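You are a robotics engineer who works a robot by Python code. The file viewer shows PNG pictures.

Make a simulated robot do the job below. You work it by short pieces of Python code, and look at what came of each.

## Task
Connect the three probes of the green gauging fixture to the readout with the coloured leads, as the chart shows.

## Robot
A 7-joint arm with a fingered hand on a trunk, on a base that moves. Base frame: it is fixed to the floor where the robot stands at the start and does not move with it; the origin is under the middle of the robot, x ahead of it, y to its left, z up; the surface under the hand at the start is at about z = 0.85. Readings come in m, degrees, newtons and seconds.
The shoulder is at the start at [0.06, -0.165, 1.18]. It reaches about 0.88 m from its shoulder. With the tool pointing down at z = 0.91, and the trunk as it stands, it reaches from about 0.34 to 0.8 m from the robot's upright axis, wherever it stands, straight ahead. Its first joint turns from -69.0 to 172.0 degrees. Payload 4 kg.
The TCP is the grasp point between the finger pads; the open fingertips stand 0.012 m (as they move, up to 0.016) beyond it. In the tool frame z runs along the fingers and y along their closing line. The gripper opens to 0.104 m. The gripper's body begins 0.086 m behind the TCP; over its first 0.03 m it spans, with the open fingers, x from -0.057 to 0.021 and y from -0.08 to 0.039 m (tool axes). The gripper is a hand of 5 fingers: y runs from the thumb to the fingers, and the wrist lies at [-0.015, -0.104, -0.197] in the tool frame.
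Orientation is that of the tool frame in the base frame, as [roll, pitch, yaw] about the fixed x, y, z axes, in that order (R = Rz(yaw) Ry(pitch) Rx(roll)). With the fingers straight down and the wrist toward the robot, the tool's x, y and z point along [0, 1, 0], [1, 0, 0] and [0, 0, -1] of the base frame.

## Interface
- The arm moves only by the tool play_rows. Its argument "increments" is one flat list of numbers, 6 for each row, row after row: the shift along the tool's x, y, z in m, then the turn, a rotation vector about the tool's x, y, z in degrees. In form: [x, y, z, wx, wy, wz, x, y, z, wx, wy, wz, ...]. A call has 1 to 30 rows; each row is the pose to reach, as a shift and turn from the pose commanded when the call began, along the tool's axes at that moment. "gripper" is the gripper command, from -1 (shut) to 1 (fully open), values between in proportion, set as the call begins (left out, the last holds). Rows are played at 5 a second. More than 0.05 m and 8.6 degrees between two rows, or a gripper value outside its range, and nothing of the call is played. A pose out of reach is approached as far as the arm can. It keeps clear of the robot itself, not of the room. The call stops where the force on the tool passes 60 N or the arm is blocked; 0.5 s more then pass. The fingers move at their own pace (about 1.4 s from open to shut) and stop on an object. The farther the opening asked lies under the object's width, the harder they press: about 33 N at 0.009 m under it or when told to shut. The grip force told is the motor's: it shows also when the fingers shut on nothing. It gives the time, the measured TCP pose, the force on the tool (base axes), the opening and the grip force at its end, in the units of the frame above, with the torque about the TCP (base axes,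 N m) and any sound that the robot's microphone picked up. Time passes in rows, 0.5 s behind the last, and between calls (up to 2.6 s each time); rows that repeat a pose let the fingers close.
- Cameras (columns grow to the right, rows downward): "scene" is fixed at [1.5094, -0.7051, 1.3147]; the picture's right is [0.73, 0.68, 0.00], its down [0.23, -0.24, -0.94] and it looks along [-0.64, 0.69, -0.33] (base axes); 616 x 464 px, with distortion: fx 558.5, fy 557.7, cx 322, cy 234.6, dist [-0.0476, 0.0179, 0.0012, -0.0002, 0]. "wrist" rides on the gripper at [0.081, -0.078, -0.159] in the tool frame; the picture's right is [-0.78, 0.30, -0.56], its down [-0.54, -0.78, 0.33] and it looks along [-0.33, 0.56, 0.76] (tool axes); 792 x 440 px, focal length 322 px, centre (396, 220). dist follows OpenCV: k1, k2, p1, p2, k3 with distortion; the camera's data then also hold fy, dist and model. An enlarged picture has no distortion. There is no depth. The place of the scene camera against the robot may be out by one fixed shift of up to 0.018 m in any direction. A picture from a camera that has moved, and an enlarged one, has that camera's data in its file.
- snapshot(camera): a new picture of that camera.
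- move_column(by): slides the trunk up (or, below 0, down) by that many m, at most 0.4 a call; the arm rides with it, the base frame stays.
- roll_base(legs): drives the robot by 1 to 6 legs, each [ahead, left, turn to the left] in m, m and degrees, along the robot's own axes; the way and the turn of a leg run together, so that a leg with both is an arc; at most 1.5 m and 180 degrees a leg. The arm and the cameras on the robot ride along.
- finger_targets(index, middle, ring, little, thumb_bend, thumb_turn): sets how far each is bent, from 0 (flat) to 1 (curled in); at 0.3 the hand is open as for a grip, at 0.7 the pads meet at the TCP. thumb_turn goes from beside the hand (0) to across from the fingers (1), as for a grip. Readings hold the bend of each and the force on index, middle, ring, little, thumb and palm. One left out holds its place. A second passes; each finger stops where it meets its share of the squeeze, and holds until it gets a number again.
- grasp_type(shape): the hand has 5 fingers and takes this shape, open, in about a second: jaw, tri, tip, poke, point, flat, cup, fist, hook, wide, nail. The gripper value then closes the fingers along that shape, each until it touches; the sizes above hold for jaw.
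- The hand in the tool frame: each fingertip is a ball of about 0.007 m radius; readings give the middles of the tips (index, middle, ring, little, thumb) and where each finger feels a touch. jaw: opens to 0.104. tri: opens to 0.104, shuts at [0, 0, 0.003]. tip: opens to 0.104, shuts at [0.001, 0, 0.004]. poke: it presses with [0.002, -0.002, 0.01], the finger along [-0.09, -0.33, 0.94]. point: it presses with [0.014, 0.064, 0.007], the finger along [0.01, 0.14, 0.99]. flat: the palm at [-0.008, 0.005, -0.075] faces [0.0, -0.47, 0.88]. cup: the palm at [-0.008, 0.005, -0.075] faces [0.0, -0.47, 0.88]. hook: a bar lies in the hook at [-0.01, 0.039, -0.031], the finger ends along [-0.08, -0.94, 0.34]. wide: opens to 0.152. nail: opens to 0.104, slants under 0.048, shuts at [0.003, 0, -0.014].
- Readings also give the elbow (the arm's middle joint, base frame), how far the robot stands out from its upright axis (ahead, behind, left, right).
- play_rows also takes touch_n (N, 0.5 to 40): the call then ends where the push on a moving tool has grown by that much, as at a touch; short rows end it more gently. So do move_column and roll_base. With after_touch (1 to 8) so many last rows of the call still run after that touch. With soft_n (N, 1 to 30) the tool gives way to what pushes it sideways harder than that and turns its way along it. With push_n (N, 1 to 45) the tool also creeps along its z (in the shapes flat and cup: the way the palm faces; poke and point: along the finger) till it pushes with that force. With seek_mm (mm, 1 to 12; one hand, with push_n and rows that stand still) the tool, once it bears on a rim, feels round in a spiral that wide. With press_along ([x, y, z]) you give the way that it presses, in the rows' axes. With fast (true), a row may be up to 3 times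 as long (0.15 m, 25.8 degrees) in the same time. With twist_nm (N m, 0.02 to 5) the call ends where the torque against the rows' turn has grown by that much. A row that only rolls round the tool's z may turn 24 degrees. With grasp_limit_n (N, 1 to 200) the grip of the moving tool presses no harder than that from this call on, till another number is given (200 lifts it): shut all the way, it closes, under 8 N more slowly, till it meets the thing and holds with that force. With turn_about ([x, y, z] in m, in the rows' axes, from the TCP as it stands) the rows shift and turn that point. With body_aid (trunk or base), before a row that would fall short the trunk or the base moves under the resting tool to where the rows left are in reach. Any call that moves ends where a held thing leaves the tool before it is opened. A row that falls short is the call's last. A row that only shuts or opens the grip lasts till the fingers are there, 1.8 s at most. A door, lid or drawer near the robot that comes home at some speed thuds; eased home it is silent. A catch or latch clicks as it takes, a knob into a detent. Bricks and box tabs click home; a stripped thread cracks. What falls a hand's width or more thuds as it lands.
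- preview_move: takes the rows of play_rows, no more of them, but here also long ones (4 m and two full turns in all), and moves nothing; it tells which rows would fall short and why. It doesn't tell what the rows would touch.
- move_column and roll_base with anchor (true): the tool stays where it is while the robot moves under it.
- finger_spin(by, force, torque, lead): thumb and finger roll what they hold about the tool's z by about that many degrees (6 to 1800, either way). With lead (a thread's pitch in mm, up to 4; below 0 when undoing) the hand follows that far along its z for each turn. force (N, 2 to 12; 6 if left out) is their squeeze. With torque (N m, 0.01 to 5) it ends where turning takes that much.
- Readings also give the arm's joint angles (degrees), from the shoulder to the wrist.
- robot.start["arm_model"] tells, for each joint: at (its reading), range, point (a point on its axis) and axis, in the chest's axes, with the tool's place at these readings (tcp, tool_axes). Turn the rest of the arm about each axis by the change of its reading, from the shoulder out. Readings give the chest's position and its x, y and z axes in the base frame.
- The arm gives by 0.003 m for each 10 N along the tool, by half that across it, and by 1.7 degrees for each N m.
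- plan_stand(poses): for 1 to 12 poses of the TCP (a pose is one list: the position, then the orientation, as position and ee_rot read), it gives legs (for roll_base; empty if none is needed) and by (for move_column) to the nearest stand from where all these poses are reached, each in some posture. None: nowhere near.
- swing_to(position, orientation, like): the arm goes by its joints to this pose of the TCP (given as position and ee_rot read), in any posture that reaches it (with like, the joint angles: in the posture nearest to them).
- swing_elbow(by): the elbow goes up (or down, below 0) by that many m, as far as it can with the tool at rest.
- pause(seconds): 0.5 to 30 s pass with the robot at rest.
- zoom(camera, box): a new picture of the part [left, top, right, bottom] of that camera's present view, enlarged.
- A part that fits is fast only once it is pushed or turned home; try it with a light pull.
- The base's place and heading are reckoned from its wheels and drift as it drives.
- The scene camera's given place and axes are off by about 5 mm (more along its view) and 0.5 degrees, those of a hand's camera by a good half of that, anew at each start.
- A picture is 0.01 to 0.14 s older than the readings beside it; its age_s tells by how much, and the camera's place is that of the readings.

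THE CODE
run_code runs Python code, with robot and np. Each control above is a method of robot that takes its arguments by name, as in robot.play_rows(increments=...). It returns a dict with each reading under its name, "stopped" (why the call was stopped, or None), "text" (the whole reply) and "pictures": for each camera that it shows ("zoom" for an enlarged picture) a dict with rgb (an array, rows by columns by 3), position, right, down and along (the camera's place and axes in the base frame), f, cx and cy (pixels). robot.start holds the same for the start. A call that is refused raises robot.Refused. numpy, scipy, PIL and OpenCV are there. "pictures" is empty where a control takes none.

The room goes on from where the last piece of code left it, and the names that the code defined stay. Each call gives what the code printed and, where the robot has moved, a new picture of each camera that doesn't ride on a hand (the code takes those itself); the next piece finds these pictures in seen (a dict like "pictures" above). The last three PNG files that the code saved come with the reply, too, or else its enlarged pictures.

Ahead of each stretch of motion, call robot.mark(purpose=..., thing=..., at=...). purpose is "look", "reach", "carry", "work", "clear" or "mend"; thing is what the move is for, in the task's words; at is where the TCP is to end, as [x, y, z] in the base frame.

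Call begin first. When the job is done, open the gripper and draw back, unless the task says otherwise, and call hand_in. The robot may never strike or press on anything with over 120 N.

Request:
begin()

```text
The code runs in /workdir/runs/start0.
time: 0.0
position: [0.4482, -0.2692, 1.0869]
ee_rot: [-180.0, -0.1, 90.0]
force: [0.4, 0.1, 0.2]
ft_torque: [-0.01, 0.01, -0.02]
opening: 0.1035
grasp_force: 0.0
shape: jaw
bend: [0.3, 0.3, 0.3, 0.3, 0.3, 0.97]
finger forces: [0.0, 0.1, 0.1, 0.0, 0.0, 0.0]
fingertips: [[0.0062, 0.0583, 0.0031], [-0.0109, 0.059, 0.0047], [-0.0276, 0.0595, -0.0001], [-0.0427, 0.0573, -0.0197], [-0.0003, -0.0585, 0.0019]]
joint angles: [-1.5, 120.4, 8.3, 128.6, 88.8, -49.3, 51.8]
elbow: [0.0829, -0.4572, 1.3556]
trunk travel left (down, up): [-0.675, 0.235]
robot x, y, heading: [-0.0035, 0.0019, -0.1]
stands out: [0.524, 0.24, 0.24, 0.543]
chest position: [0.0017, -0.0036, 1.1812]
chest axes: [[1.0, 0.0, -0.0013], [0.0, 1.0, 0.0033], [0.0013, -0.0033, 1.0]]
at 0 s; pictures: scene
```

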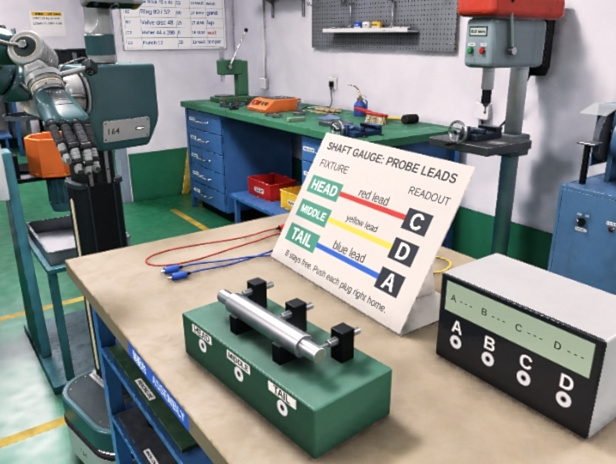

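```python
from PIL import Image
import json
print({k:v for k,v in robot.start.items() if k not in('pictures','text')})
for k,p in robot.start['pictures'].items():
    print(k,{a:b for a,b in p.items() if a!='rgb'})
w=robot.snapshot(camera='wrist')
p=w['pictures']['wrist']; print({a:b for a,b in p.items() if a!='rgb'})
Image.fromarray(p['rgb']).save('w0.png')
z=robot.zoom(camera='scene',box=[130,200,310,320]); Image.fromarray(z['pictures']['zoom']['rgb']).save('z1.png')
print({a:b for a,b in z['pictures']['zoom'].items() if a!='rgb'})
z=robot.zoom(camera='scene',box=[260,120,490,340]); Image.fromarray(z['pictures']['zoom']['rgb']).save('z2.png')
```

```text
{'stopped': None, 'time': 0.0, 'position': [0.4482, -0.2692, 1.0869], 'ee_rot': [-180.0, -0.1, 90.0], 'force': [0.4, 0.1, 0.2], 'ft_torque': [-0.01, 0.01, -0.02], 'opening': 0.1035, 'grasp_force': 0.0, 'shape': 'jaw', 'bend': [0.3, 0.3, 0.3, 0.3, 0.3, 0.97], 'finger forces': [0.0, 0.1, 0.1, 0.0, 0.0, 0.0], 'fingertips': [[0.0062, 0.0583, 0.0031], [-0.0109, 0.059, 0.0047], [-0.0276, 0.0595, -0.0001], [-0.0427, 0.0573, -0.0197], [-0.0003, -0.0585, 0.0019]], 'joint angles': [-1.5, 120.4, 8.3, 128.6, 88.8, -49.3, 51.8], 'elbow': [0.0829, -0.4572, 1.3556], 'trunk travel left (down, up)': [-0.675, 0.235], 'robot x, y, heading': [-0.0035, 0.0019, -0.1], 'stands out': [0.524, 0.24, 0.24, 0.543], 'chest position': [0.0017, -0.0036, 1.1812], 'chest axes': [[1.0, 0.0, -0.0013], [0.0, 1.0, 0.0033], [0.0013, -0.0033, 1.0]], 'arm_model': {'at': [-1.48, 120.4, 8.27, 128.63, 88.81, -49.33, 51.76], 'range': [[-66.0, 170.0], [-23.0, 147.0], [-147.0, 147.0], [2.0, 144.0], [-164.0, 164.0], [-115.0, 115.0], [-172.0, 172.0]], 'point': [[0.0585, -0.0911, 0.0003], [0.0585, -0.1611, 0.0005], [0.0598, -0.2489, 0.0524], [0.0826, -0.4523, 0.1755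], [0.1737, -0.404, 0.1601], [0.3407, -0.2746, 0.1079], [0.3739, -0.2748, 0.064]], 'axis': [[0.0, -1.0, 0.0033], [-0.9997, 0.0001, 0.0246], [0.0124, -0.8609, 0.5087], [-0.1227, 0.5036, 0.8552], [0.7675, 0.5945, -0.2399], [0.6265, -0.6163, 0.4771], [0.6032, -0.0042, -0.7976]], 'slides': [False, False, False, False, False, False, False], 'tcp': [0.4455, -0.2607, -0.0893], 'tool_axes': [[-0.0002, 1.0, -0.0054], [1.0, 0.0002, 0.0017], [0.0017, -0.0054, -1.0]]}}
scene {'position': array([ 1.5094, -0.7051,  1.3147]), 'right': array([0.7336, 0.6796, 0.    ]), 'down': array([ 0.2258, -0.2437, -0.9432]), 'along': array([-0.641 ,  0.6919, -0.3322]), 'f': 558.5, 'cx': 322.0, 'cy': 234.6, 'fy': 557.7, 'dist': array([-0.0476,  0.0179,  0.0012, -0.0002,  0.    ]), 'model': 'radial', 'age_s': 0.065}
wrist {'position': array([ 0.37  , -0.1856,  1.2485]), 'right': array([ 0.2977, -0.776 ,  0.5562]), 'down': array([-0.7769, -0.5354, -0.3313]), 'along': array([ 0.5549, -0.3335, -0.7622]), 'f': 321.5, 'cx': 396.0, 'cy': 220.0, 'age_s': 0.037}
{'position': array([ 0.37  , -0.1856,  1.2485]), 'right': array([ 0.2977, -0.776 ,  0.5562]), 'down': array([-0.7769, -0.5354, -0.3313]), 'along': array([ 0.5549, -0.3335, -0.7622]), 'f': 321.5, 'cx': 396.0, 'cy': 220.0, 'age_s': 0.037}
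{'position': array([ 1.5094, -0.7051,  1.3147]), 'right': array([0.7336, 0.6796, 0.    ]), 'down': array([ 0.2258, -0.2437, -0.9432]), 'along': array([-0.641 ,  0.6919, -0.3322]), 'f': 1898.5, 'cx': 656.6, 'cy': 144.3, 'age_s': 0.065}
at 0 s; pictures: w0.png, z1.png, z2.png
```

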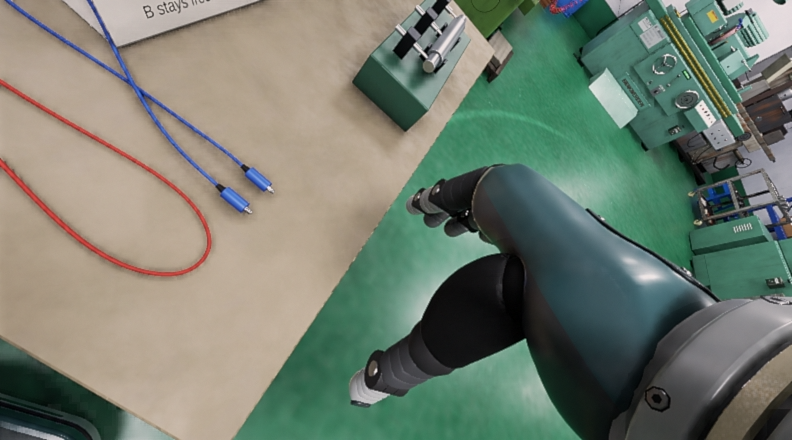

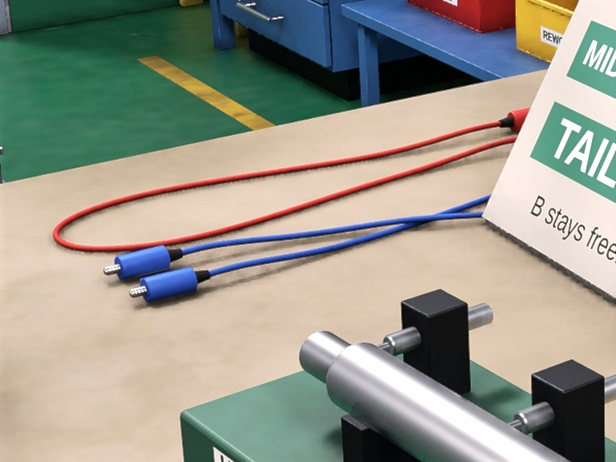

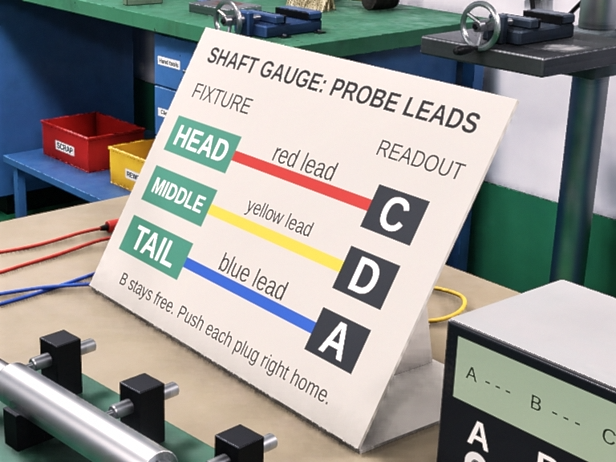

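```python
def Z(cam,box,name):
    z=robot.zoom(camera=cam,box=box); p=z['pictures']['zoom']; Image.fromarray(p['rgb']).save(name); return p
zf=Z('scene',[175,300,335,440],'z1.png')
zr=Z('scene',[425,280,616,440],'z2.png')
zw=Z('wrist',[190,140,310,240],'z3.png')
for p in (zf,zr,zw): print(p['rgb'].shape,{a:b for a,b in p.items() if a!='rgb'})
```

```text
(462, 616, 3) {'position': array([ 1.5094, -0.7051,  1.3147]), 'right': array([0.7336, 0.6796, 0.    ]), 'down': array([ 0.2258, -0.2437, -0.9432]), 'along': array([-0.641 ,  0.6919, -0.3322]), 'f': 1821.2, 'cx': 528.2, 'cy': -213.9, 'age_s': 0.065}
(462, 616, 3) {'position': array([ 1.5094, -0.7051,  1.3147]), 'right': array([0.7336, 0.6796, 0.    ]), 'down': array([ 0.2258, -0.2437, -0.9432]), 'along': array([-0.641 ,  0.6919, -0.3322]), 'f': 1580.1, 'cx': -260.9, 'cy': -129.0, 'age_s': 0.065}
(440, 792, 3) {'position': array([ 0.37  , -0.1856,  1.2485]), 'right': array([ 0.2977, -0.776 ,  0.5562]), 'down': array([-0.7769, -0.5354, -0.3313]), 'along': array([ 0.5549, -0.3335, -0.7622]), 'f': 1414.4, 'cx': 1038.4, 'cy': 352.0, 'age_s': 0.037}
at 0 s; pictures: z1.png, z2.png, z3.png
```

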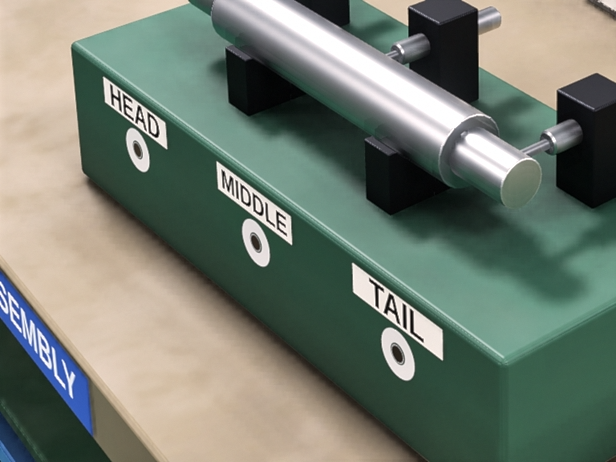

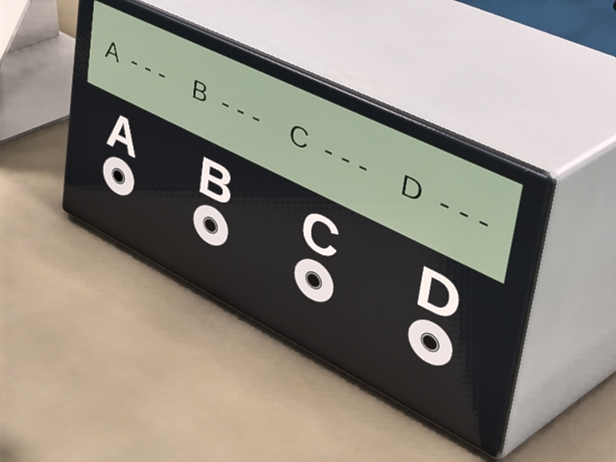

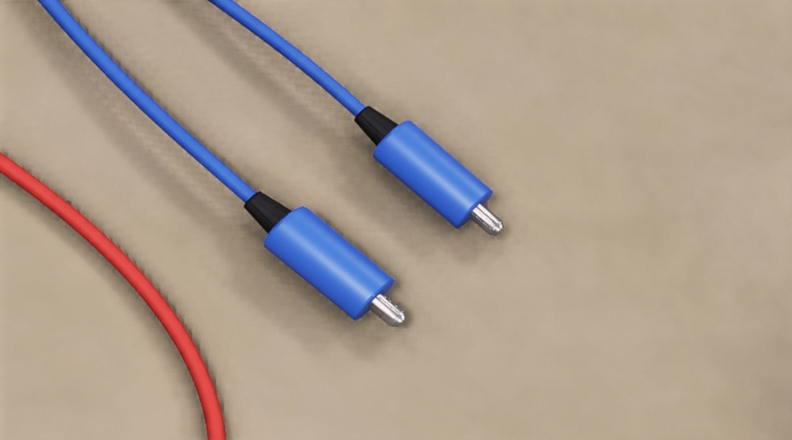

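```python
import cv2
from scipy.spatial.transform import Rotation as Rot
np.set_printoptions(precision=4,suppress=True)
def ray(p,u,v):
    if 'dist' in p and p.get('dist') is not None:
        K=np.array([[p['f'],0,p['cx']],[0,p.get('fy',p['f']),p['cy']],[0,0,1]])
        x,y=cv2.undistortPoints(np.array([[[u,v]]],float),K,np.array(p['dist']))[0,0]
    else:
        x=(u-p['cx'])/p['f']; y=(v-p['cy'])/p['f']
    d=np.array(p['along'])+x*np.array(p['right'])+y*np.array(p['down'])
    return np.array(p['position'],float),d/np.linalg.norm(d)
def onz(p,u,v,z):
    o,d=ray(p,u,v); return o+d*(z-o[2])/d[2]
def proj(p,X):
    X=np.atleast_2d(np.array(X,float))-np.array(p['position'])
    c=np.stack([X@p['right'],X@p['down'],X@p['along']],1)
    x=c[:,0]/c[:,2];y=c[:,1]/c[:,2]
    if 'dist' in p and p.get('dist') is not None:
        k1,k2,p1,p2,k3=p['dist']; r2=x*x+y*y; rad=1+k1*r2+k2*r2*r2+k3*r2**3
        x,y=x*rad+2*p1*x*y+p2*(r2+2*x*x), y*rad+p1*(r2+2*y*y)+2*p2*x*y
    return np.stack([p['f']*x+p['cx'],p.get('fy',p['f'])*y+p['cy']],1)
def tri(obs):
    A=np.zeros((3,3));b=np.zeros(3);rs=[]
    for p,u,v in obs:
        o,d=ray(p,u,v);M=np.eye(3)-np.outer(d,d);A+=M;b+=M@o;rs.append((o,d))
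    X=np.linalg.solve(A,b)
    return X,[np.linalg.norm(np.cross(X-o,d)) for o,d in rs]
S0=robot.start['pictures']['scene']; W0=w['pictures']['wrist']
zb=Z('scene',[130,200,310,320],'z1.png')
print('blue1 tip',tri([(zb,104,271),(zw,404,322)]))
print('blue2 tip',tri([(zb,130,294),(zw,500,231)]))
print('blue1 boot',tri([(zb,183,253),(zw,250,197)]))
print('blue2 boot',tri([(zb,210,274),(zw,360,110)]))
print('chart corner',tri([(zb,483,216),(W0,117,47)]))
for n,uv in dict(tableFL=(66,261),tableF=(208,462),tableL=(280,213),fixBL=(186,352),fixBR=(314,458),fixBRR=(391,414),readBL=(437,353),readBR=(586,438),chartL=(271,256),chartR=(402,336),chartBack=(440,322),yel=(452,264),redplug=(283,230)).items():
    print(n,onz(S0,*uv,0.85))
for n,uv in dict(tF=(233,439),tF2=(493,48),tL=(0,335),tL2=(200,439),fixA=(408,131),fixB=(354,84),chartL=(117,47),chart2=(262,0)).items():
    print(n,onz(W0,*uv,0.85))
# top-down map
def topdown(p,x0,x1,y0,y1,z,res=0.001):
    xs=np.arange(x1,x0,-res); ys=np.arange(y1,y0,-res)
    Y,X=np.meshgrid(ys,xs)
    P=np.stack([X.ravel(),Y.ravel(),np.full(X.size,z)],1)
    uv=proj(p,P).astype(np.float32)
    bad=((P-p['position'])@p['along'])<0.01
    uv[bad]=-10
    im=cv2.remap(p['rgb'],uv[:,0].reshape(X.shape),uv[:,1].reshape(X.shape),cv2.INTER_CUBIC)
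    im=im.copy()
    for x in np.arange(np.ceil(x0*10)/10,x1,0.1):
        r=int((x1-x)/res); cv2.line(im,(0,r),(im.shape[1],r),(255,255,255),1); cv2.putText(im,'x%.1f'%x,(2,r-2),0,0.4,(255,255,0),1)
    for y in np.arange(np.ceil(y0*10)/10,y1,0.1):
        c=int((y1-y)/res); cv2.line(im,(c,0),(c,im.shape[0]),(255,255,255),1); cv2.putText(im,'y%.1f'%y,(c+2,12),0,0.4,(255,255,0),1)
    return im
Image.fromarray(topdown(S0,0.2,1.5,-0.5,0.6,0.85,0.0015)).save('t1.png')
Image.fromarray(topdown(W0,0.2,1.5,-0.5,0.6,0.85,0.0015)).save('t2.png')
```

```text
blue1 tip (array([ 0.5441, -0.1668,  0.8603]), [np.float64(0.009873677750090367), np.float64(0.00987367775009043)])
blue2 tip (array([ 0.5841, -0.1739,  0.8594]), [np.float64(0.009580851236091729), np.float64(0.009580851236091733)])
blue1 boot (array([ 0.5538, -0.1172,  0.8585]), [np.float64(0.00993310713735881), np.float64(0.009933107137358864)])
blue2 boot (array([ 0.5941, -0.1247,  0.8585]), [np.float64(0.009562768586736473), np.float64(0.009562768586736513)])
chart corner (array([0.6409, 0.0565, 0.8539]), [np.float64(0.008954110926355365), np.float64(0.00895411092635516)])
tableFL [ 0.3143 -0.254   0.85  ]
tableF [ 1.058  -0.4133  0.85  ]
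tableL [0.4014 0.3169 0.85  ]
fixBL [ 0.8338 -0.2904  0.85  ]
fixBR [ 1.1436 -0.3241  0.85  ]
fixBRR [ 1.1614 -0.1962  0.85  ]
readBL [ 1.1247 -0.0247  0.85  ]
readBR [ 1.369  -0.0718  0.85  ]
chartL [0.6272 0.0776 0.85  ]
chartR [ 1.0534 -0.0181  0.85  ]
chartBack [1.074  0.0665 0.85  ]
yel [0.9524 0.3139 0.85  ]
redplug [0.5151 0.2209 0.85  ]
tF [ 0.3307 -0.2812  0.85  ]
tF2 [ 1.383  -0.4542  0.85  ]
tL [ 0.3472 -0.076   0.85  ]
tL2 [ 0.3232 -0.2532  0.85  ]
fixA [ 0.8491 -0.317   0.85  ]
fixB [ 0.8545 -0.1888  0.85  ]
chartL [0.637 0.049 0.85 ]
chart2 [ 0.8698 -0.0006  0.85  ]
at 0 s; pictures: z1.png, t1.png, t2.png
```

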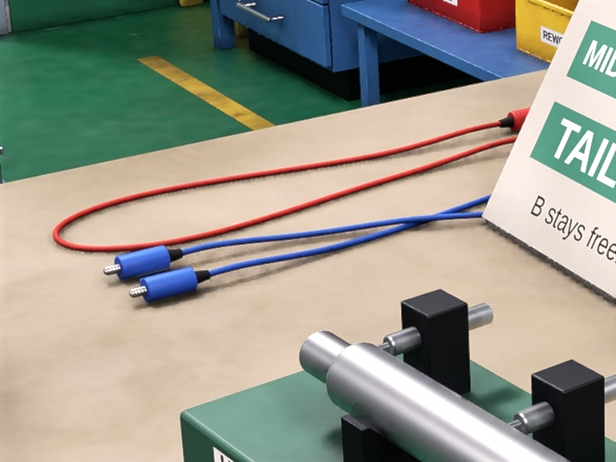

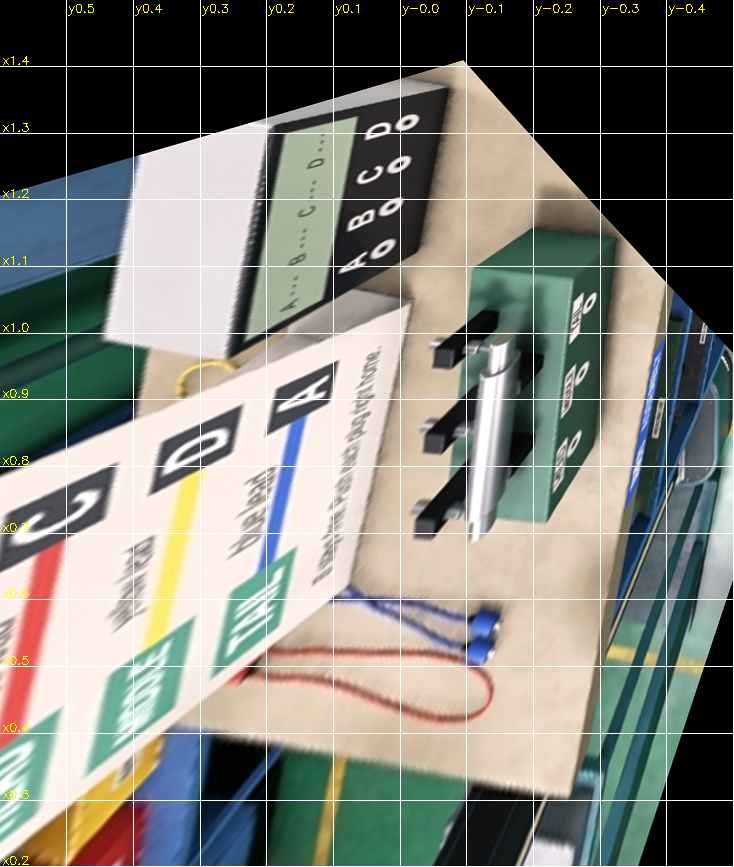

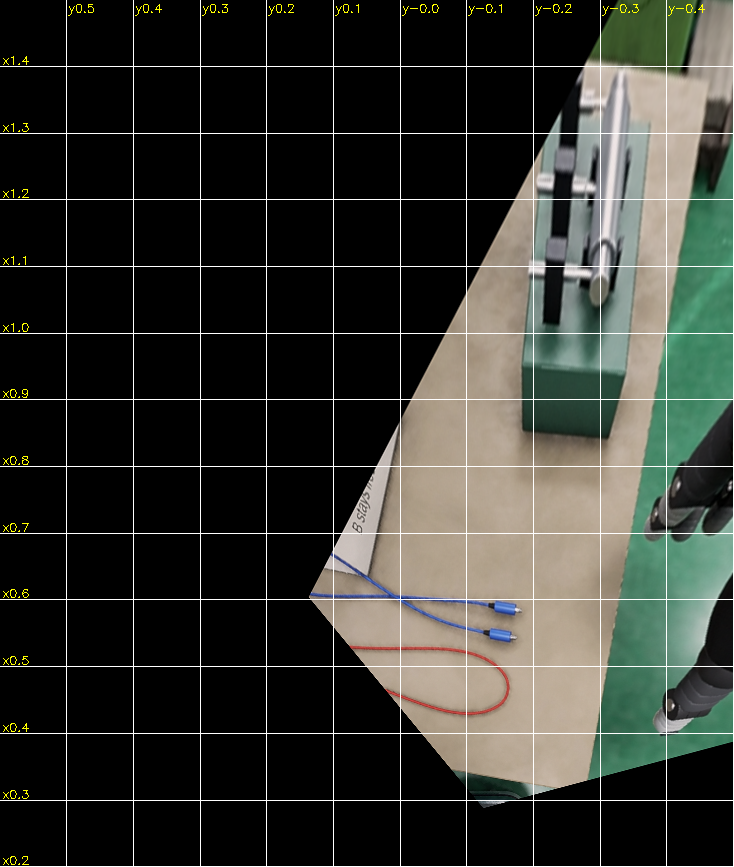

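```python
Image.fromarray(np.hstack([topdown(S0,-1.5,2.5,-2.0,1.0,0.0,0.005),topdown(W0,-1.5,2.5,-2.0,1.0,0.0,0.005)])).save('t1.png')
a=Z('wrist',[0,0,200,120],'z2.png')
b=Z('scene',[0,0,330,464],'z3.png')
for n,uv in dict(cart1=(58,392),cart2=(30,360),base=(90,460)).items(): print(n,onz(S0,*uv,0.0))
for n,uv in dict(gr1=(590,85),gr2=(645,150),gr3=(700,140),pal=(492,82),cab=(690,270)).items(): print(n,onz(W0,*uv,0.0))
```

```text
cart1 [-0.5186 -0.0553  0.    ]
cart2 [-0.843  -0.0402  0.    ]
base [-0.0603 -0.1445  0.    ]
gr1 [ 4.9771 -2.6913  0.    ]
gr2 [ 4.9665 -4.124   0.    ]
gr3 [ 8.7269 -7.766   0.    ]
pal [ 3.058  -1.1081  0.    ]
cab [ 3.2603 -4.7949  0.    ]
at 0 s; pictures: t1.png, z2.png, z3.png
```

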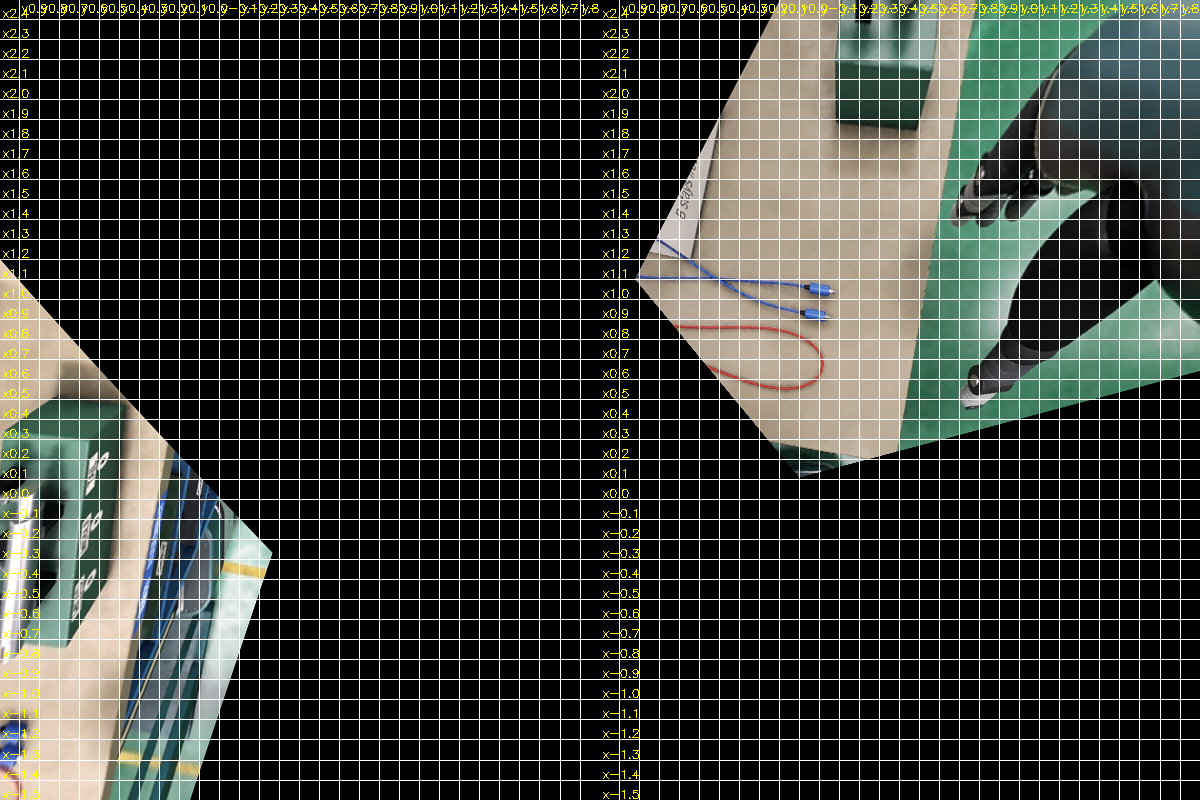

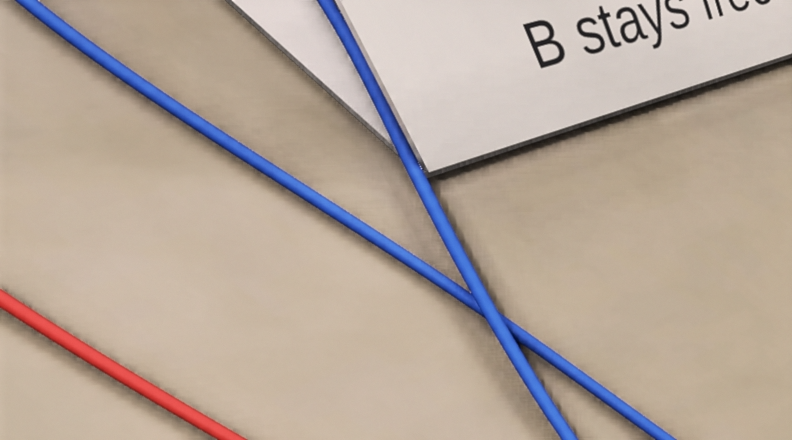

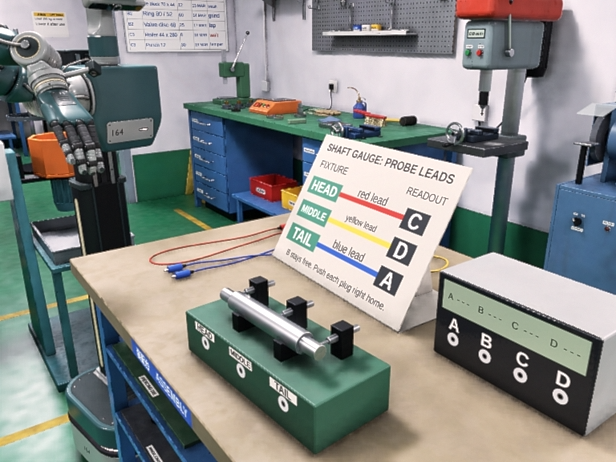

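```python
from scipy.optimize import least_squares
from scipy.spatial.transform import Slerp
from scipy.interpolate import CubicSpline, PchipInterpolator
LAST=dict(robot.start)
def R_of(r): return Rot.from_euler('xyz',r['ee_rot'],degrees=True).as_matrix()
def pose(r=None):
    r=r or LAST
    return np.array(r['position'],float),R_of(r)
def upd(r,keys=('time','position','ee_rot','force','opening','grasp_force','joint angles','stopped')):
    global LAST
    LAST={**LAST,**{k:v for k,v in r.items() if k not in ('pictures',)}}
    print({k:r.get(k) for k in keys}); return r
def grip_R(az,tilt=0.0,roll=0.0):
    # az: heading of the pin (deg, base); tilt: fingers lean toward the pin; roll about pin axis
    a=np.radians(az); x=np.array([np.cos(a),np.sin(a),0]); z=np.array([0,0,-1.]); y=np.cross(z,x)
    R=np.stack([x,y,z],1)
    return R@Rot.from_euler('x',roll,degrees=True).as_matrix()@Rot.from_euler('y',tilt,degrees=True).as_matrix()
def eul(R): return Rot.from_matrix(R).as_euler('xyz',degrees=True)
def rows_from(poses,start=None):
    p0,R0=start or pose(); out=[]
    for p,R in poses:
        out+=list(R0.T@(np.array(p)-p0))+list(Rot.from_matrix(R0.T@R).as_rotvec(degrees=True))
    return [float(v) for v in out]
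def path(wps,step=0.04,astep=7.0,start=None,nmin=2,ease=True):
    # smooth path through the waypoints [(p,R),...]
    p0,R0=start or pose()
    P=[p0]+[np.array(w[0],float) for w in wps]; Rs=[R0]+[w[1] for w in wps]
    seg=[max(np.linalg.norm(P[i+1]-P[i])/step,np.degrees(Rot.from_matrix(Rs[i].T@Rs[i+1]).magnitude())/astep,1e-3) for i in range(len(wps))]
    s=np.concatenate([[0],np.cumsum(seg)])
    fp=PchipInterpolator(s,np.array(P)) if len(wps)>1 else (lambda t:P[0]+(P[1]-P[0])*t/s[-1])
    fr=Slerp(s,Rot.from_matrix(np.array(Rs)))
    n=max(nmin,int(np.ceil(s[-1]))+(2 if ease else 0))
    while True:
        v=np.ones(n)
        if ease and n>=4: v[0]=v[-1]=0.35; v[1]=v[-2]=0.75
        t=np.minimum(np.cumsum(v)/v.sum()*s[-1],s[-1])
        out=[(np.array(fp(x)),fr(x).as_matrix()) for x in t]
        q=[(p0,R0)]+out
        if all(np.linalg.norm(q[i+1][0]-q[i][0])<0.0495 and np.degrees(Rot.from_matrix(q[i][1].T@q[i+1][1]).magnitude())<8.5 for i in range(n)): return out
        n+=1
def go(wps,step=0.04,astep=7.0,nmin=2,**kw):
    ps=path(wps,step,astep,nmin=nmin); r=None
    k=int(np.ceil(len(ps)/30)); m=int(np.ceil(len(ps)/k)); start=None
    for i in range(0,len(ps),m):
        r=upd(robot.play_rows(increments=rows_from(ps[i:i+m],start),**kw))
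        if r['stopped']: break
        start=ps[min(i+m,len(ps))-1]
    return r
def prev(wps,step=0.04,astep=7.0):
    ps=path(wps,step,astep)
    if len(ps)>30: ps=[ps[int(round(i))] for i in np.linspace(0,len(ps)-1,30)]
    r=robot.preview_move(increments=rows_from(ps)); print(len(ps),r['text']); return r
p0,R0=pose()
CAMp=R0.T@(W0['position']-p0); CAMR=R0.T@np.stack([W0['right'],W0['down'],W0['along']],1)
print(CAMp,CAMR)
def camat(p,R):
    C=R@CAMR; return dict(position=p+R@CAMp,right=C[:,0],down=C[:,1],along=C[:,2],f=321.5,cx=396,cy=220)
# arm model
AM=robot.start['arm_model']; Q0=np.array(AM['at']); LIM=np.array(AM['range']); PT=np.array(AM['point']); AX=np.array(AM['axis']); AX/=np.linalg.norm(AX,axis=1)[:,None]
TA=np.array(AM['tool_axes']).T
def fk(q):
    R=np.eye(3);t=np.zeros(3);pts=[]
    for i in range(7):
        pts.append(R@PT[i]+t)
        Ri=Rot.from_rotvec(AX[i]*np.radians(q[i]-Q0[i])).as_matrix()
        t=t+R@(PT[i]-Ri@PT[i]); R=R@Ri
    return R@np.array(AM['tcp'])+t,R@TA,np.array(pts)
print(fk(Q0)[0]+robot.start['chest position'], np.linalg.norm(PT[3]-PT[1]),np.linalg.norm(PT[5]-PT[3]))
pts=np.array([[0.52,0.2,0.85],[0.58,0.32,0.85],[0.96,0.29,0.85],[0.65,0.25,0.85],[0.42,0.4,0.85]])
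for P,az in [((0.46,0.12,1.16),135),((0.48,0.2,1.16),135),((0.48,0.2,1.16),120),((0.5,0.25,1.16),150),((0.46,0.15,1.16),110)]:
    print(P,az,proj(camat(np.array(P),grip_R(az,10)),pts).round().tolist())
prev([((0.48,0.2,1.16),grip_R(125,10))])
print(onz(S0,326,133,1.1),onz(S0,475,167,1.1))
```

```text
[ 0.0839 -0.0782 -0.1615] [[-0.775  -0.536  -0.3348]
 [ 0.2977 -0.7769  0.5549]
 [-0.5576  0.3304  0.7616]]
[ 0.4472 -0.2643  1.0919] 0.3405924984493933 0.3205661554188152
(0.46, 0.12, 1.16) 135 [[323.0, 274.0], [332.0, 200.0], [486.0, 181.0], [381.0, 226.0], [218.0, 174.0]]
(0.48, 0.2, 1.16) 135 [[329.0, 329.0], [338.0, 244.0], [497.0, 213.0], [390.0, 271.0], [216.0, 223.0]]
(0.48, 0.2, 1.16) 120 [[325.0, 323.0], [313.0, 237.0], [460.0, 170.0], [371.0, 251.0], [179.0, 246.0]]
(0.5, 0.25, 1.16) 150 [[319.0, 378.0], [351.0, 287.0], [528.0, 287.0], [398.0, 327.0], [239.0, 240.0]]
(0.46, 0.15, 1.16) 110 [[308.0, 285.0], [283.0, 207.0], [421.0, 126.0], [343.0, 213.0], [145.0, 230.0]]
14 would fall short: row 10, 11, 12, 13, 14 (row 10: joint 1, 2 at its end (1 is at the shoulder); short by 0.029 m and 2.0 degrees; another posture of the arm reaches the last pose; with body_aid the robot looks for a place from which the rows are in reach)
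fingertips at the last pose, as now bent (base frame): [[0.523, 0.241, 1.159], [0.533, 0.228, 1.155], [0.543, 0.214, 1.156], [0.552, 0.198, 1.172], [0.43, 0.169, 1.159]]
[0.6009 0.2897 1.1   ] [1.0483 0.1929 1.1   ]
at 0 s; pictures: scene
```

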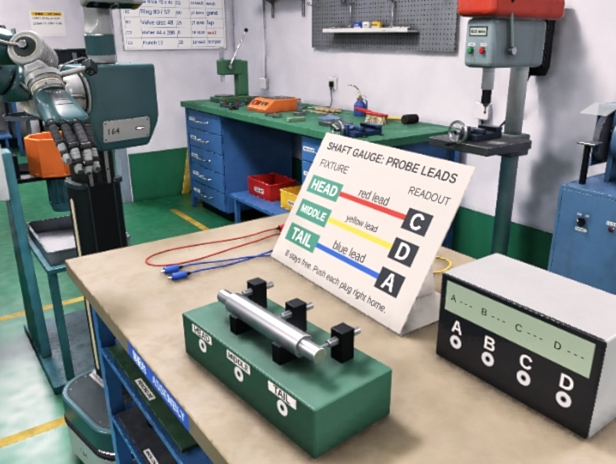

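```python
def snap(name,cam='wrist'):
    r=robot.snapshot(camera=cam); p=r['pictures'][cam]; Image.fromarray(p['rgb']).save(name); return p
robot.mark(purpose='reach',thing='yellow lead',at=[0.47,0.11,1.087])
r=upd(robot.roll_base(legs=[[0.02,0.38,0]])); print(r['robot x, y, heading'])
W1=snap('w1.png')
```

```text
{'time': 2.8, 'position': [0.4697, 0.1046, 1.0867], 'ee_rot': [180.0, 0.0, 90.3], 'force': [0.5, 0.2, -0.3], 'opening': 0.1035, 'grasp_force': 0.1, 'joint angles': [-1.6, 120.4, 8.3, 128.6, 88.9, -49.3, 51.7], 'stopped': None}
[0.02, 0.3665, 0.4]
at 3 s; pictures: scene, w1.png
```

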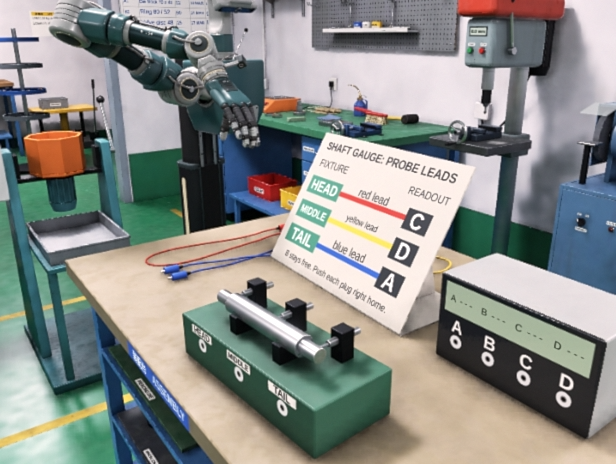

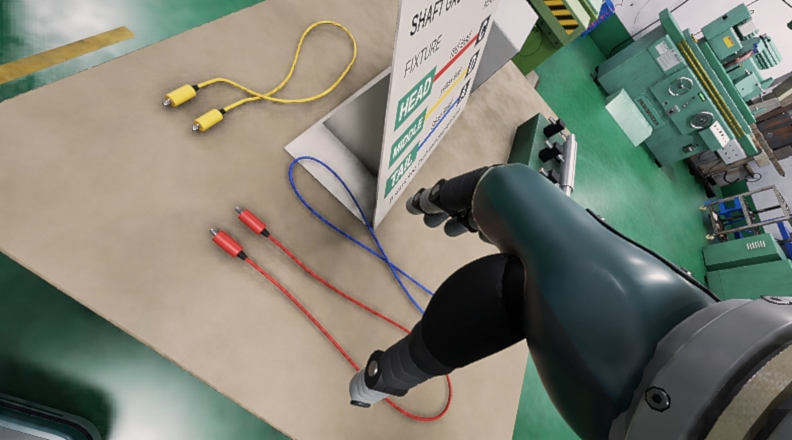

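```python
S1=seen['scene']
Image.fromarray(topdown(W1,0.25,1.15,-0.35,0.55,0.853,0.001)).save('t1.png')
zy=Z('wrist',[140,60,280,150],'z1.png')
zr_=Z('wrist',[180,190,310,275],'z2.png')
def plen(p,uv,z=0.853):
    P=np.array([onz(p,u,v,z) for u,v in uv]); s=np.r_[0,np.cumsum(np.linalg.norm(np.diff(P,axis=0),axis=1))]
    c=CubicSpline(s,P)(np.linspace(0,s[-1],300)); return np.linalg.norm(np.diff(c,axis=0),axis=1).sum()
print('yellow',plen(W1,[(200,86),(220,80),(242,88),(262,96),(290,101),(320,95),(345,72),(355,48),(345,28),(326,21),(306,33),(297,55),(285,80),(262,96),(240,103),(225,109)]))
print('red',plen(W1,[(246,258),(280,286),(315,322),(350,361),(385,399),(410,417),(428,420),(445,408),(449,380),(432,350),(408,331),(360,304),(310,274),(269,236)]))
print('chart top',tri([(W1,402,5),(S0,326,133)]))
for n,uv in dict(foot1=(284,149),foot2=(375,230),corner=(0,102),end=(0,250),back=(265,0)).items(): print(n,onz(W1,*uv,0.85))
```

```text
yellow 0.7208921568531819
red 0.7292697208986103
chart top (array([0.6809, 0.1948, 1.1134]), [np.float64(0.007993970249845717), np.float64(0.007993970249845921)])
foot1 [0.6722 0.2129 0.85  ]
foot2 [0.6438 0.0407 0.85  ]
corner [0.5327 0.4332 0.85  ]
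end [0.4222 0.341  0.85  ]
back [0.8949 0.3713 0.85  ]
at 3 s; pictures: t1.png, z1.png, z2.png
```

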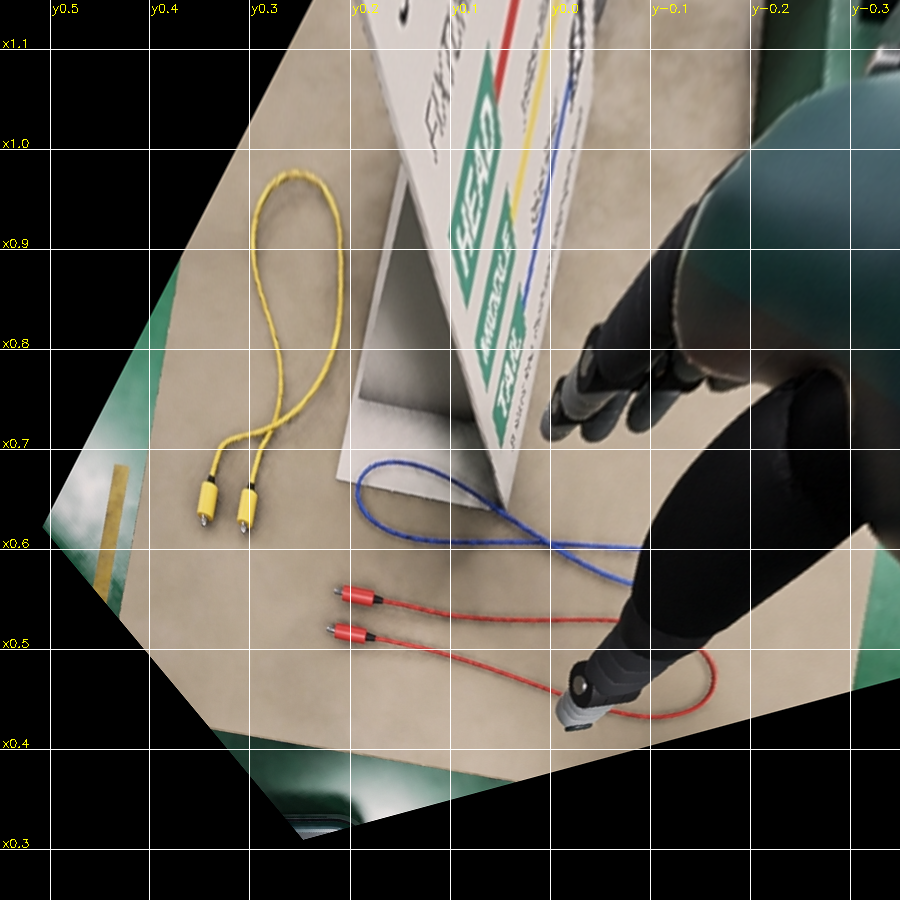

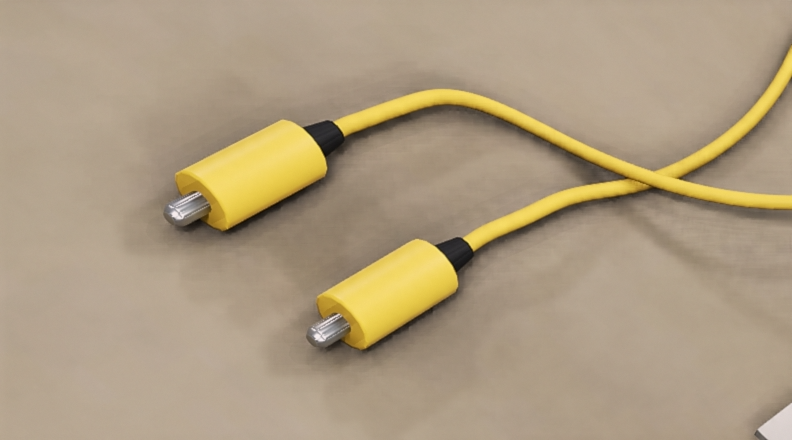

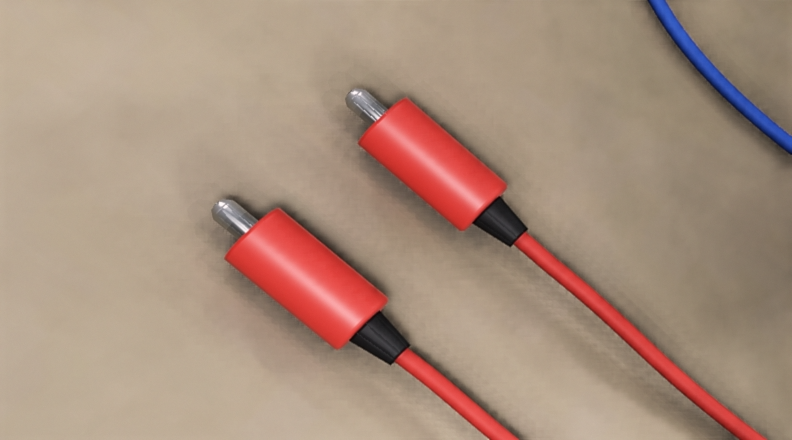

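```python
za=Z('scene',[140,20,290,160],'z1.png')
q=np.array(LAST['joint angles']); ch=np.array(LAST['chest position']); CA=np.array(LAST['chest axes']).T
tp,tR,pts=fk(q); pts=pts@CA.T+ch
print(pts, tp@CA.T+ch)
print(proj(za,pts), np.linalg.norm(pts-za['position'],axis=1), za['f'])
p,R=pose(); tips=np.array(LAST['fingertips'])@R.T+p
print(proj(za,tips)); print(proj(za,[W1['position']]))
print(proj(W1,tips))
zt=Z('wrist',[330,150,560,420],'z2.png'); print(proj(zt,tips))
print(R.T@(W1['position']-p), R.T@np.stack([W1['right'],W1['down'],W1['along']],1))
```

```text
[[ 0.0805  0.2757  1.1802]
 [ 0.0808  0.2057  1.1801]
 [ 0.0827  0.1177  1.2318]
 [ 0.107  -0.0859  1.3542]
 [ 0.1978 -0.0371  1.3387]
 [ 0.364   0.0932  1.2864]
 [ 0.3971  0.0934  1.2424]] [0.4681 0.1085 1.089 ]
[[ 237.0555  224.9686]
 [ 170.4751  229.7865]
 [  75.2044  172.8683]
 [-177.8725   10.2764]
 [ -51.1782   32.3318]
 [ 242.7624  109.5592]
 [ 274.7956  175.1144]] [1.7383 1.6995 1.649  1.5335 1.472  1.3964 1.3711] 1805.8
[[422.6848 416.0599]
 [404.6457 421.7586]
 [386.0686 418.2221]
 [365.2563 392.1514]
 [312.9266 396.2755]]
[[372.6224 162.437 ]]
[[407.8813 205.1456]
 [424.8662 218.1956]
 [446.1468 227.701 ]
 [480.1137 232.7876]
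 [355.2317 385.1227]]
[[335.4612  89.894 ]
 [363.1389 111.1596]
 [397.8167 126.6492]
 [453.1674 134.938 ]
 [249.6661 383.1755]]
[ 0.0825 -0.0777 -0.161 ] [[-0.7764 -0.5347 -0.3337]
 [ 0.2967 -0.7772  0.5548]
 [-0.556   0.3317  0.7621]]
at 3 s; pictures: z1.png, z2.png
```

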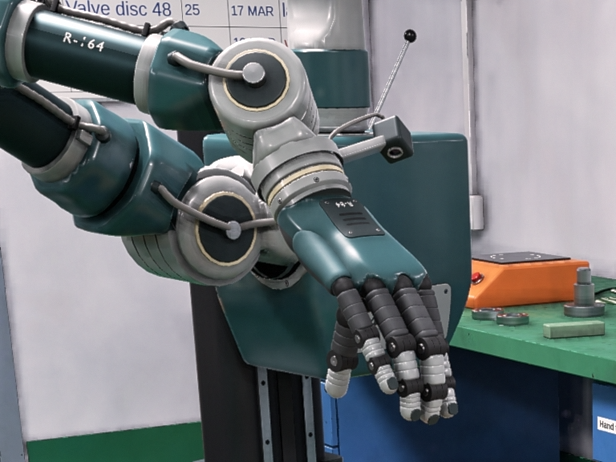

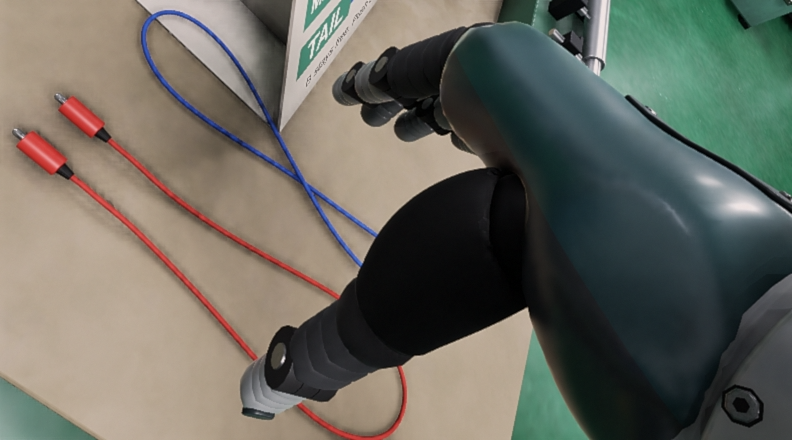

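```python
zc=Z('scene',[300,110,380,170],'z1.png')
zfx=Z('scene',[170,290,260,370],'z2.png')
zfy=Z('scene',[270,340,410,464],'z3.png')
```

```text
at 3 s; pictures: z1.png, z2.png, z3.png
```

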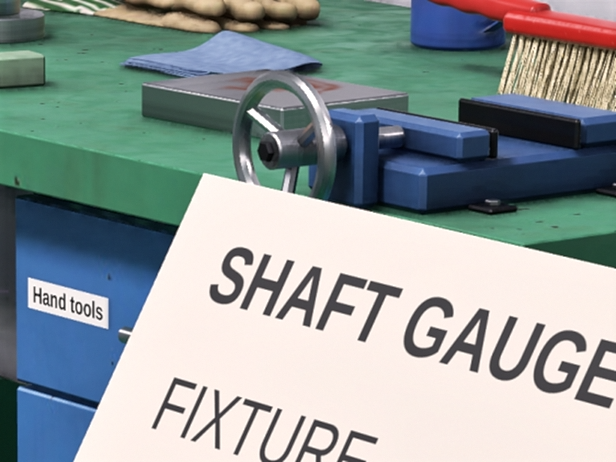

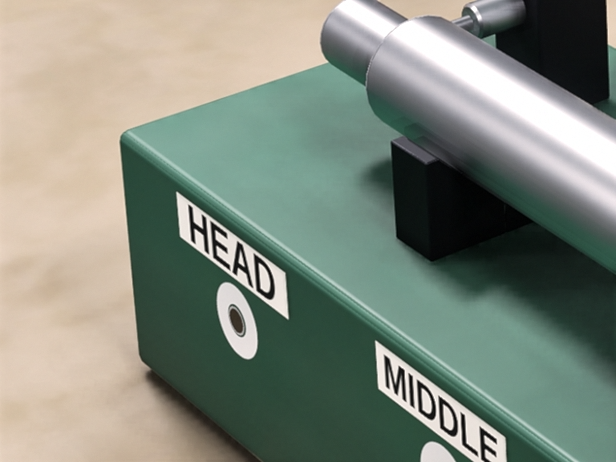

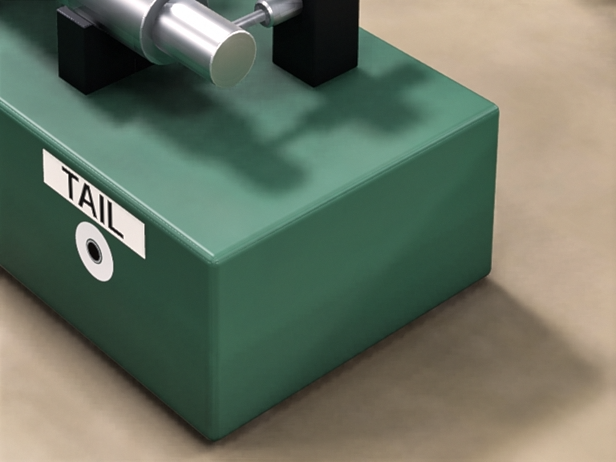

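```python
def corr(p,x):
    q=dict(p); Rm=Rot.from_rotvec(x[3:6]).as_matrix()
    q['position']=np.array(p['position'])+x[:3]
    for k in('right','down','along'): q[k]=Rm@np.array(p[k])
    return q
ZT=0.85
pairs=[((zb,104,271),(zw,404,322),ZT+0.0085),((zb,130,294),(zw,500,231),ZT+0.0085),((zb,183,253),(zw,250,197),ZT+0.0085),((zb,210,274),(zw,360,110),ZT+0.0085),
 ((zb,483,216),(a,428,175),ZT+0.003),((zfx,141,364),(W0,408,131),ZT),((zfx,122,137),(W0,425,113),None),((zb,501,123),(zr_,520,239),ZT+0.0085)]
tipsS=[((za,446,405),tips[0]),((za,430,411),tips[1]),((za,410,408),tips[2]),((za,388,383),tips[3]),((za,337,384),tips[4])]
def res(x):
    r=list(x[:3]/0.012)+list(x[3:6]/np.radians(0.5))+[x[6]/0.004]
    for (p,u,v),(pw,uw,vw),z in pairs:
        if z is None:
            o,d=ray(corr(p,x),u,v); o2,d2=ray(pw,uw,vw); n=np.cross(d,d2); r.append((o-o2)@n/np.linalg.norm(n)/0.004)
        else:
            X=onz(pw,uw,vw,z+x[6]); o,d=ray(corr(p,x),u,v); r+=list(np.cross(X-o,d)/0.003)
    for (p,u,v),X in tipsS:
        o,d=ray(corr(p,x),u,v); r+=list(np.cross(X-o,d)/0.005)
    return np.array(r)
f=least_squares(res,np.zeros(7)); XS=f.x; print(XS[:3],np.degrees(XS[3:6]),XS[6],np.abs(f.fun).max(), f.fun.round(1))
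def sc(p): return corr(p,XS)
def onplane(p,u,v,P0,n):
    o,d=ray(p,u,v); return o+d*((P0-o)@n)/(d@n)
FL=onz(sc(zfx),141,364,ZT); FR=onz(sc(zfy),213,441,ZT); FRB=onz(sc(zfy),490,276,ZT)
print('fixture',FL,FR,FRB, np.degrees(np.arctan2(*(FR-FL)[[1,0]])), np.degrees(np.arctan2(*(FRB-FR)[[1,0]])))
def vplane(A,B):
    e=(B-A)/np.linalg.norm(B-A); return A,np.array([-e[1],e[0],0])
PF=vplane(FL,FR)
SK={}
for n,uv in dict(HEAD=(138,150),MIDDLE=(256,242),TAIL=(398,353)).items(): SK[n]=onplane(sc(zf),*uv,*PF)
print('top',onplane(sc(zfx),122,137,*PF),onplane(sc(zfy),215,264,*PF))
RL=onz(sc(zr),63,209,ZT); RR=onz(sc(zr),500,459,ZT); PR=vplane(RL,RR)
print('readout',RL,RR,np.degrees(np.arctan2(*(RR-RL)[[1,0]])),onplane(sc(zr),553,177,*PR))
for n,uv in dict(A=(119,176),B=(211,225),C=(314,280),D=(430,342)).items(): SK[n]=onplane(sc(zr),*uv,*PR)
print(SK)
A_=onz(W1,375,230,ZT);B_=onz(W1,284,149,ZT); PC=vplane(A_,B_)
print('chart',onplane(sc(zc),204,174,*PC),onplane(W1,402,5,*PC),onz(sc(S0),402,336,ZT))
print('table',onz(sc(S0),66,261,ZT),onz(sc(S0),208,462,ZT))
```

```text
[ 0.0051 -0.0188  0.0024] [-0.4263  0.0049  0.0419] -0.0011084812660642474 3.976049224002446 [ 0.4 -1.6  0.2 -0.9  0.   0.1 -0.3 -0.2 -0.7 -0.4 -0.4 -1.  -0.4 -0.3
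 -1.1 -0.7 -0.4 -1.1 -0.6 -0.  -0.6 -1.   0.4  1.7  0.8  0.   0.6  2.7
  4.   0.2  0.  -0.6  0.2 -0.  -0.9  0.1 -0.  -0.6  0.  -0.1 -0.4  0.4
  0.3 -0.7]
fixture [ 0.8422 -0.3157  0.85  ] [ 1.1497 -0.3476  0.85  ] [ 1.1659 -0.2223  0.85  ] -5.909810722539054 82.64809532400233
top [ 0.8445 -0.316   0.92  ] [ 1.1517 -0.3478  0.9184]
readout [ 1.1311 -0.0534  0.85  ] [ 1.3761 -0.0991  0.85  ] -10.548615987556483 [ 1.3756 -0.099   0.9876]
{'HEAD': array([ 0.8999, -0.3217,  0.8895]), 'MIDDLE': array([ 0.9949, -0.3316,  0.8891]), 'TAIL': array([ 1.0902, -0.3414,  0.8886]), 'A': array([ 1.1663, -0.06  ,  0.8875]), 'B': array([ 1.2238, -0.0707,  0.8875]), 'C': array([ 1.2812, -0.0814,  0.8874]), 'D': array([ 1.3387, -0.0921,  0.8873])}
chart [0.67   0.1993 1.1117] [0.6685 0.1906 1.1118] [ 1.0605 -0.0447  0.85  ]
table [ 0.3212 -0.278   0.85  ] [ 1.0625 -0.4358  0.85  ]
at 3 s; pictures: none, as the robot has not moved
```

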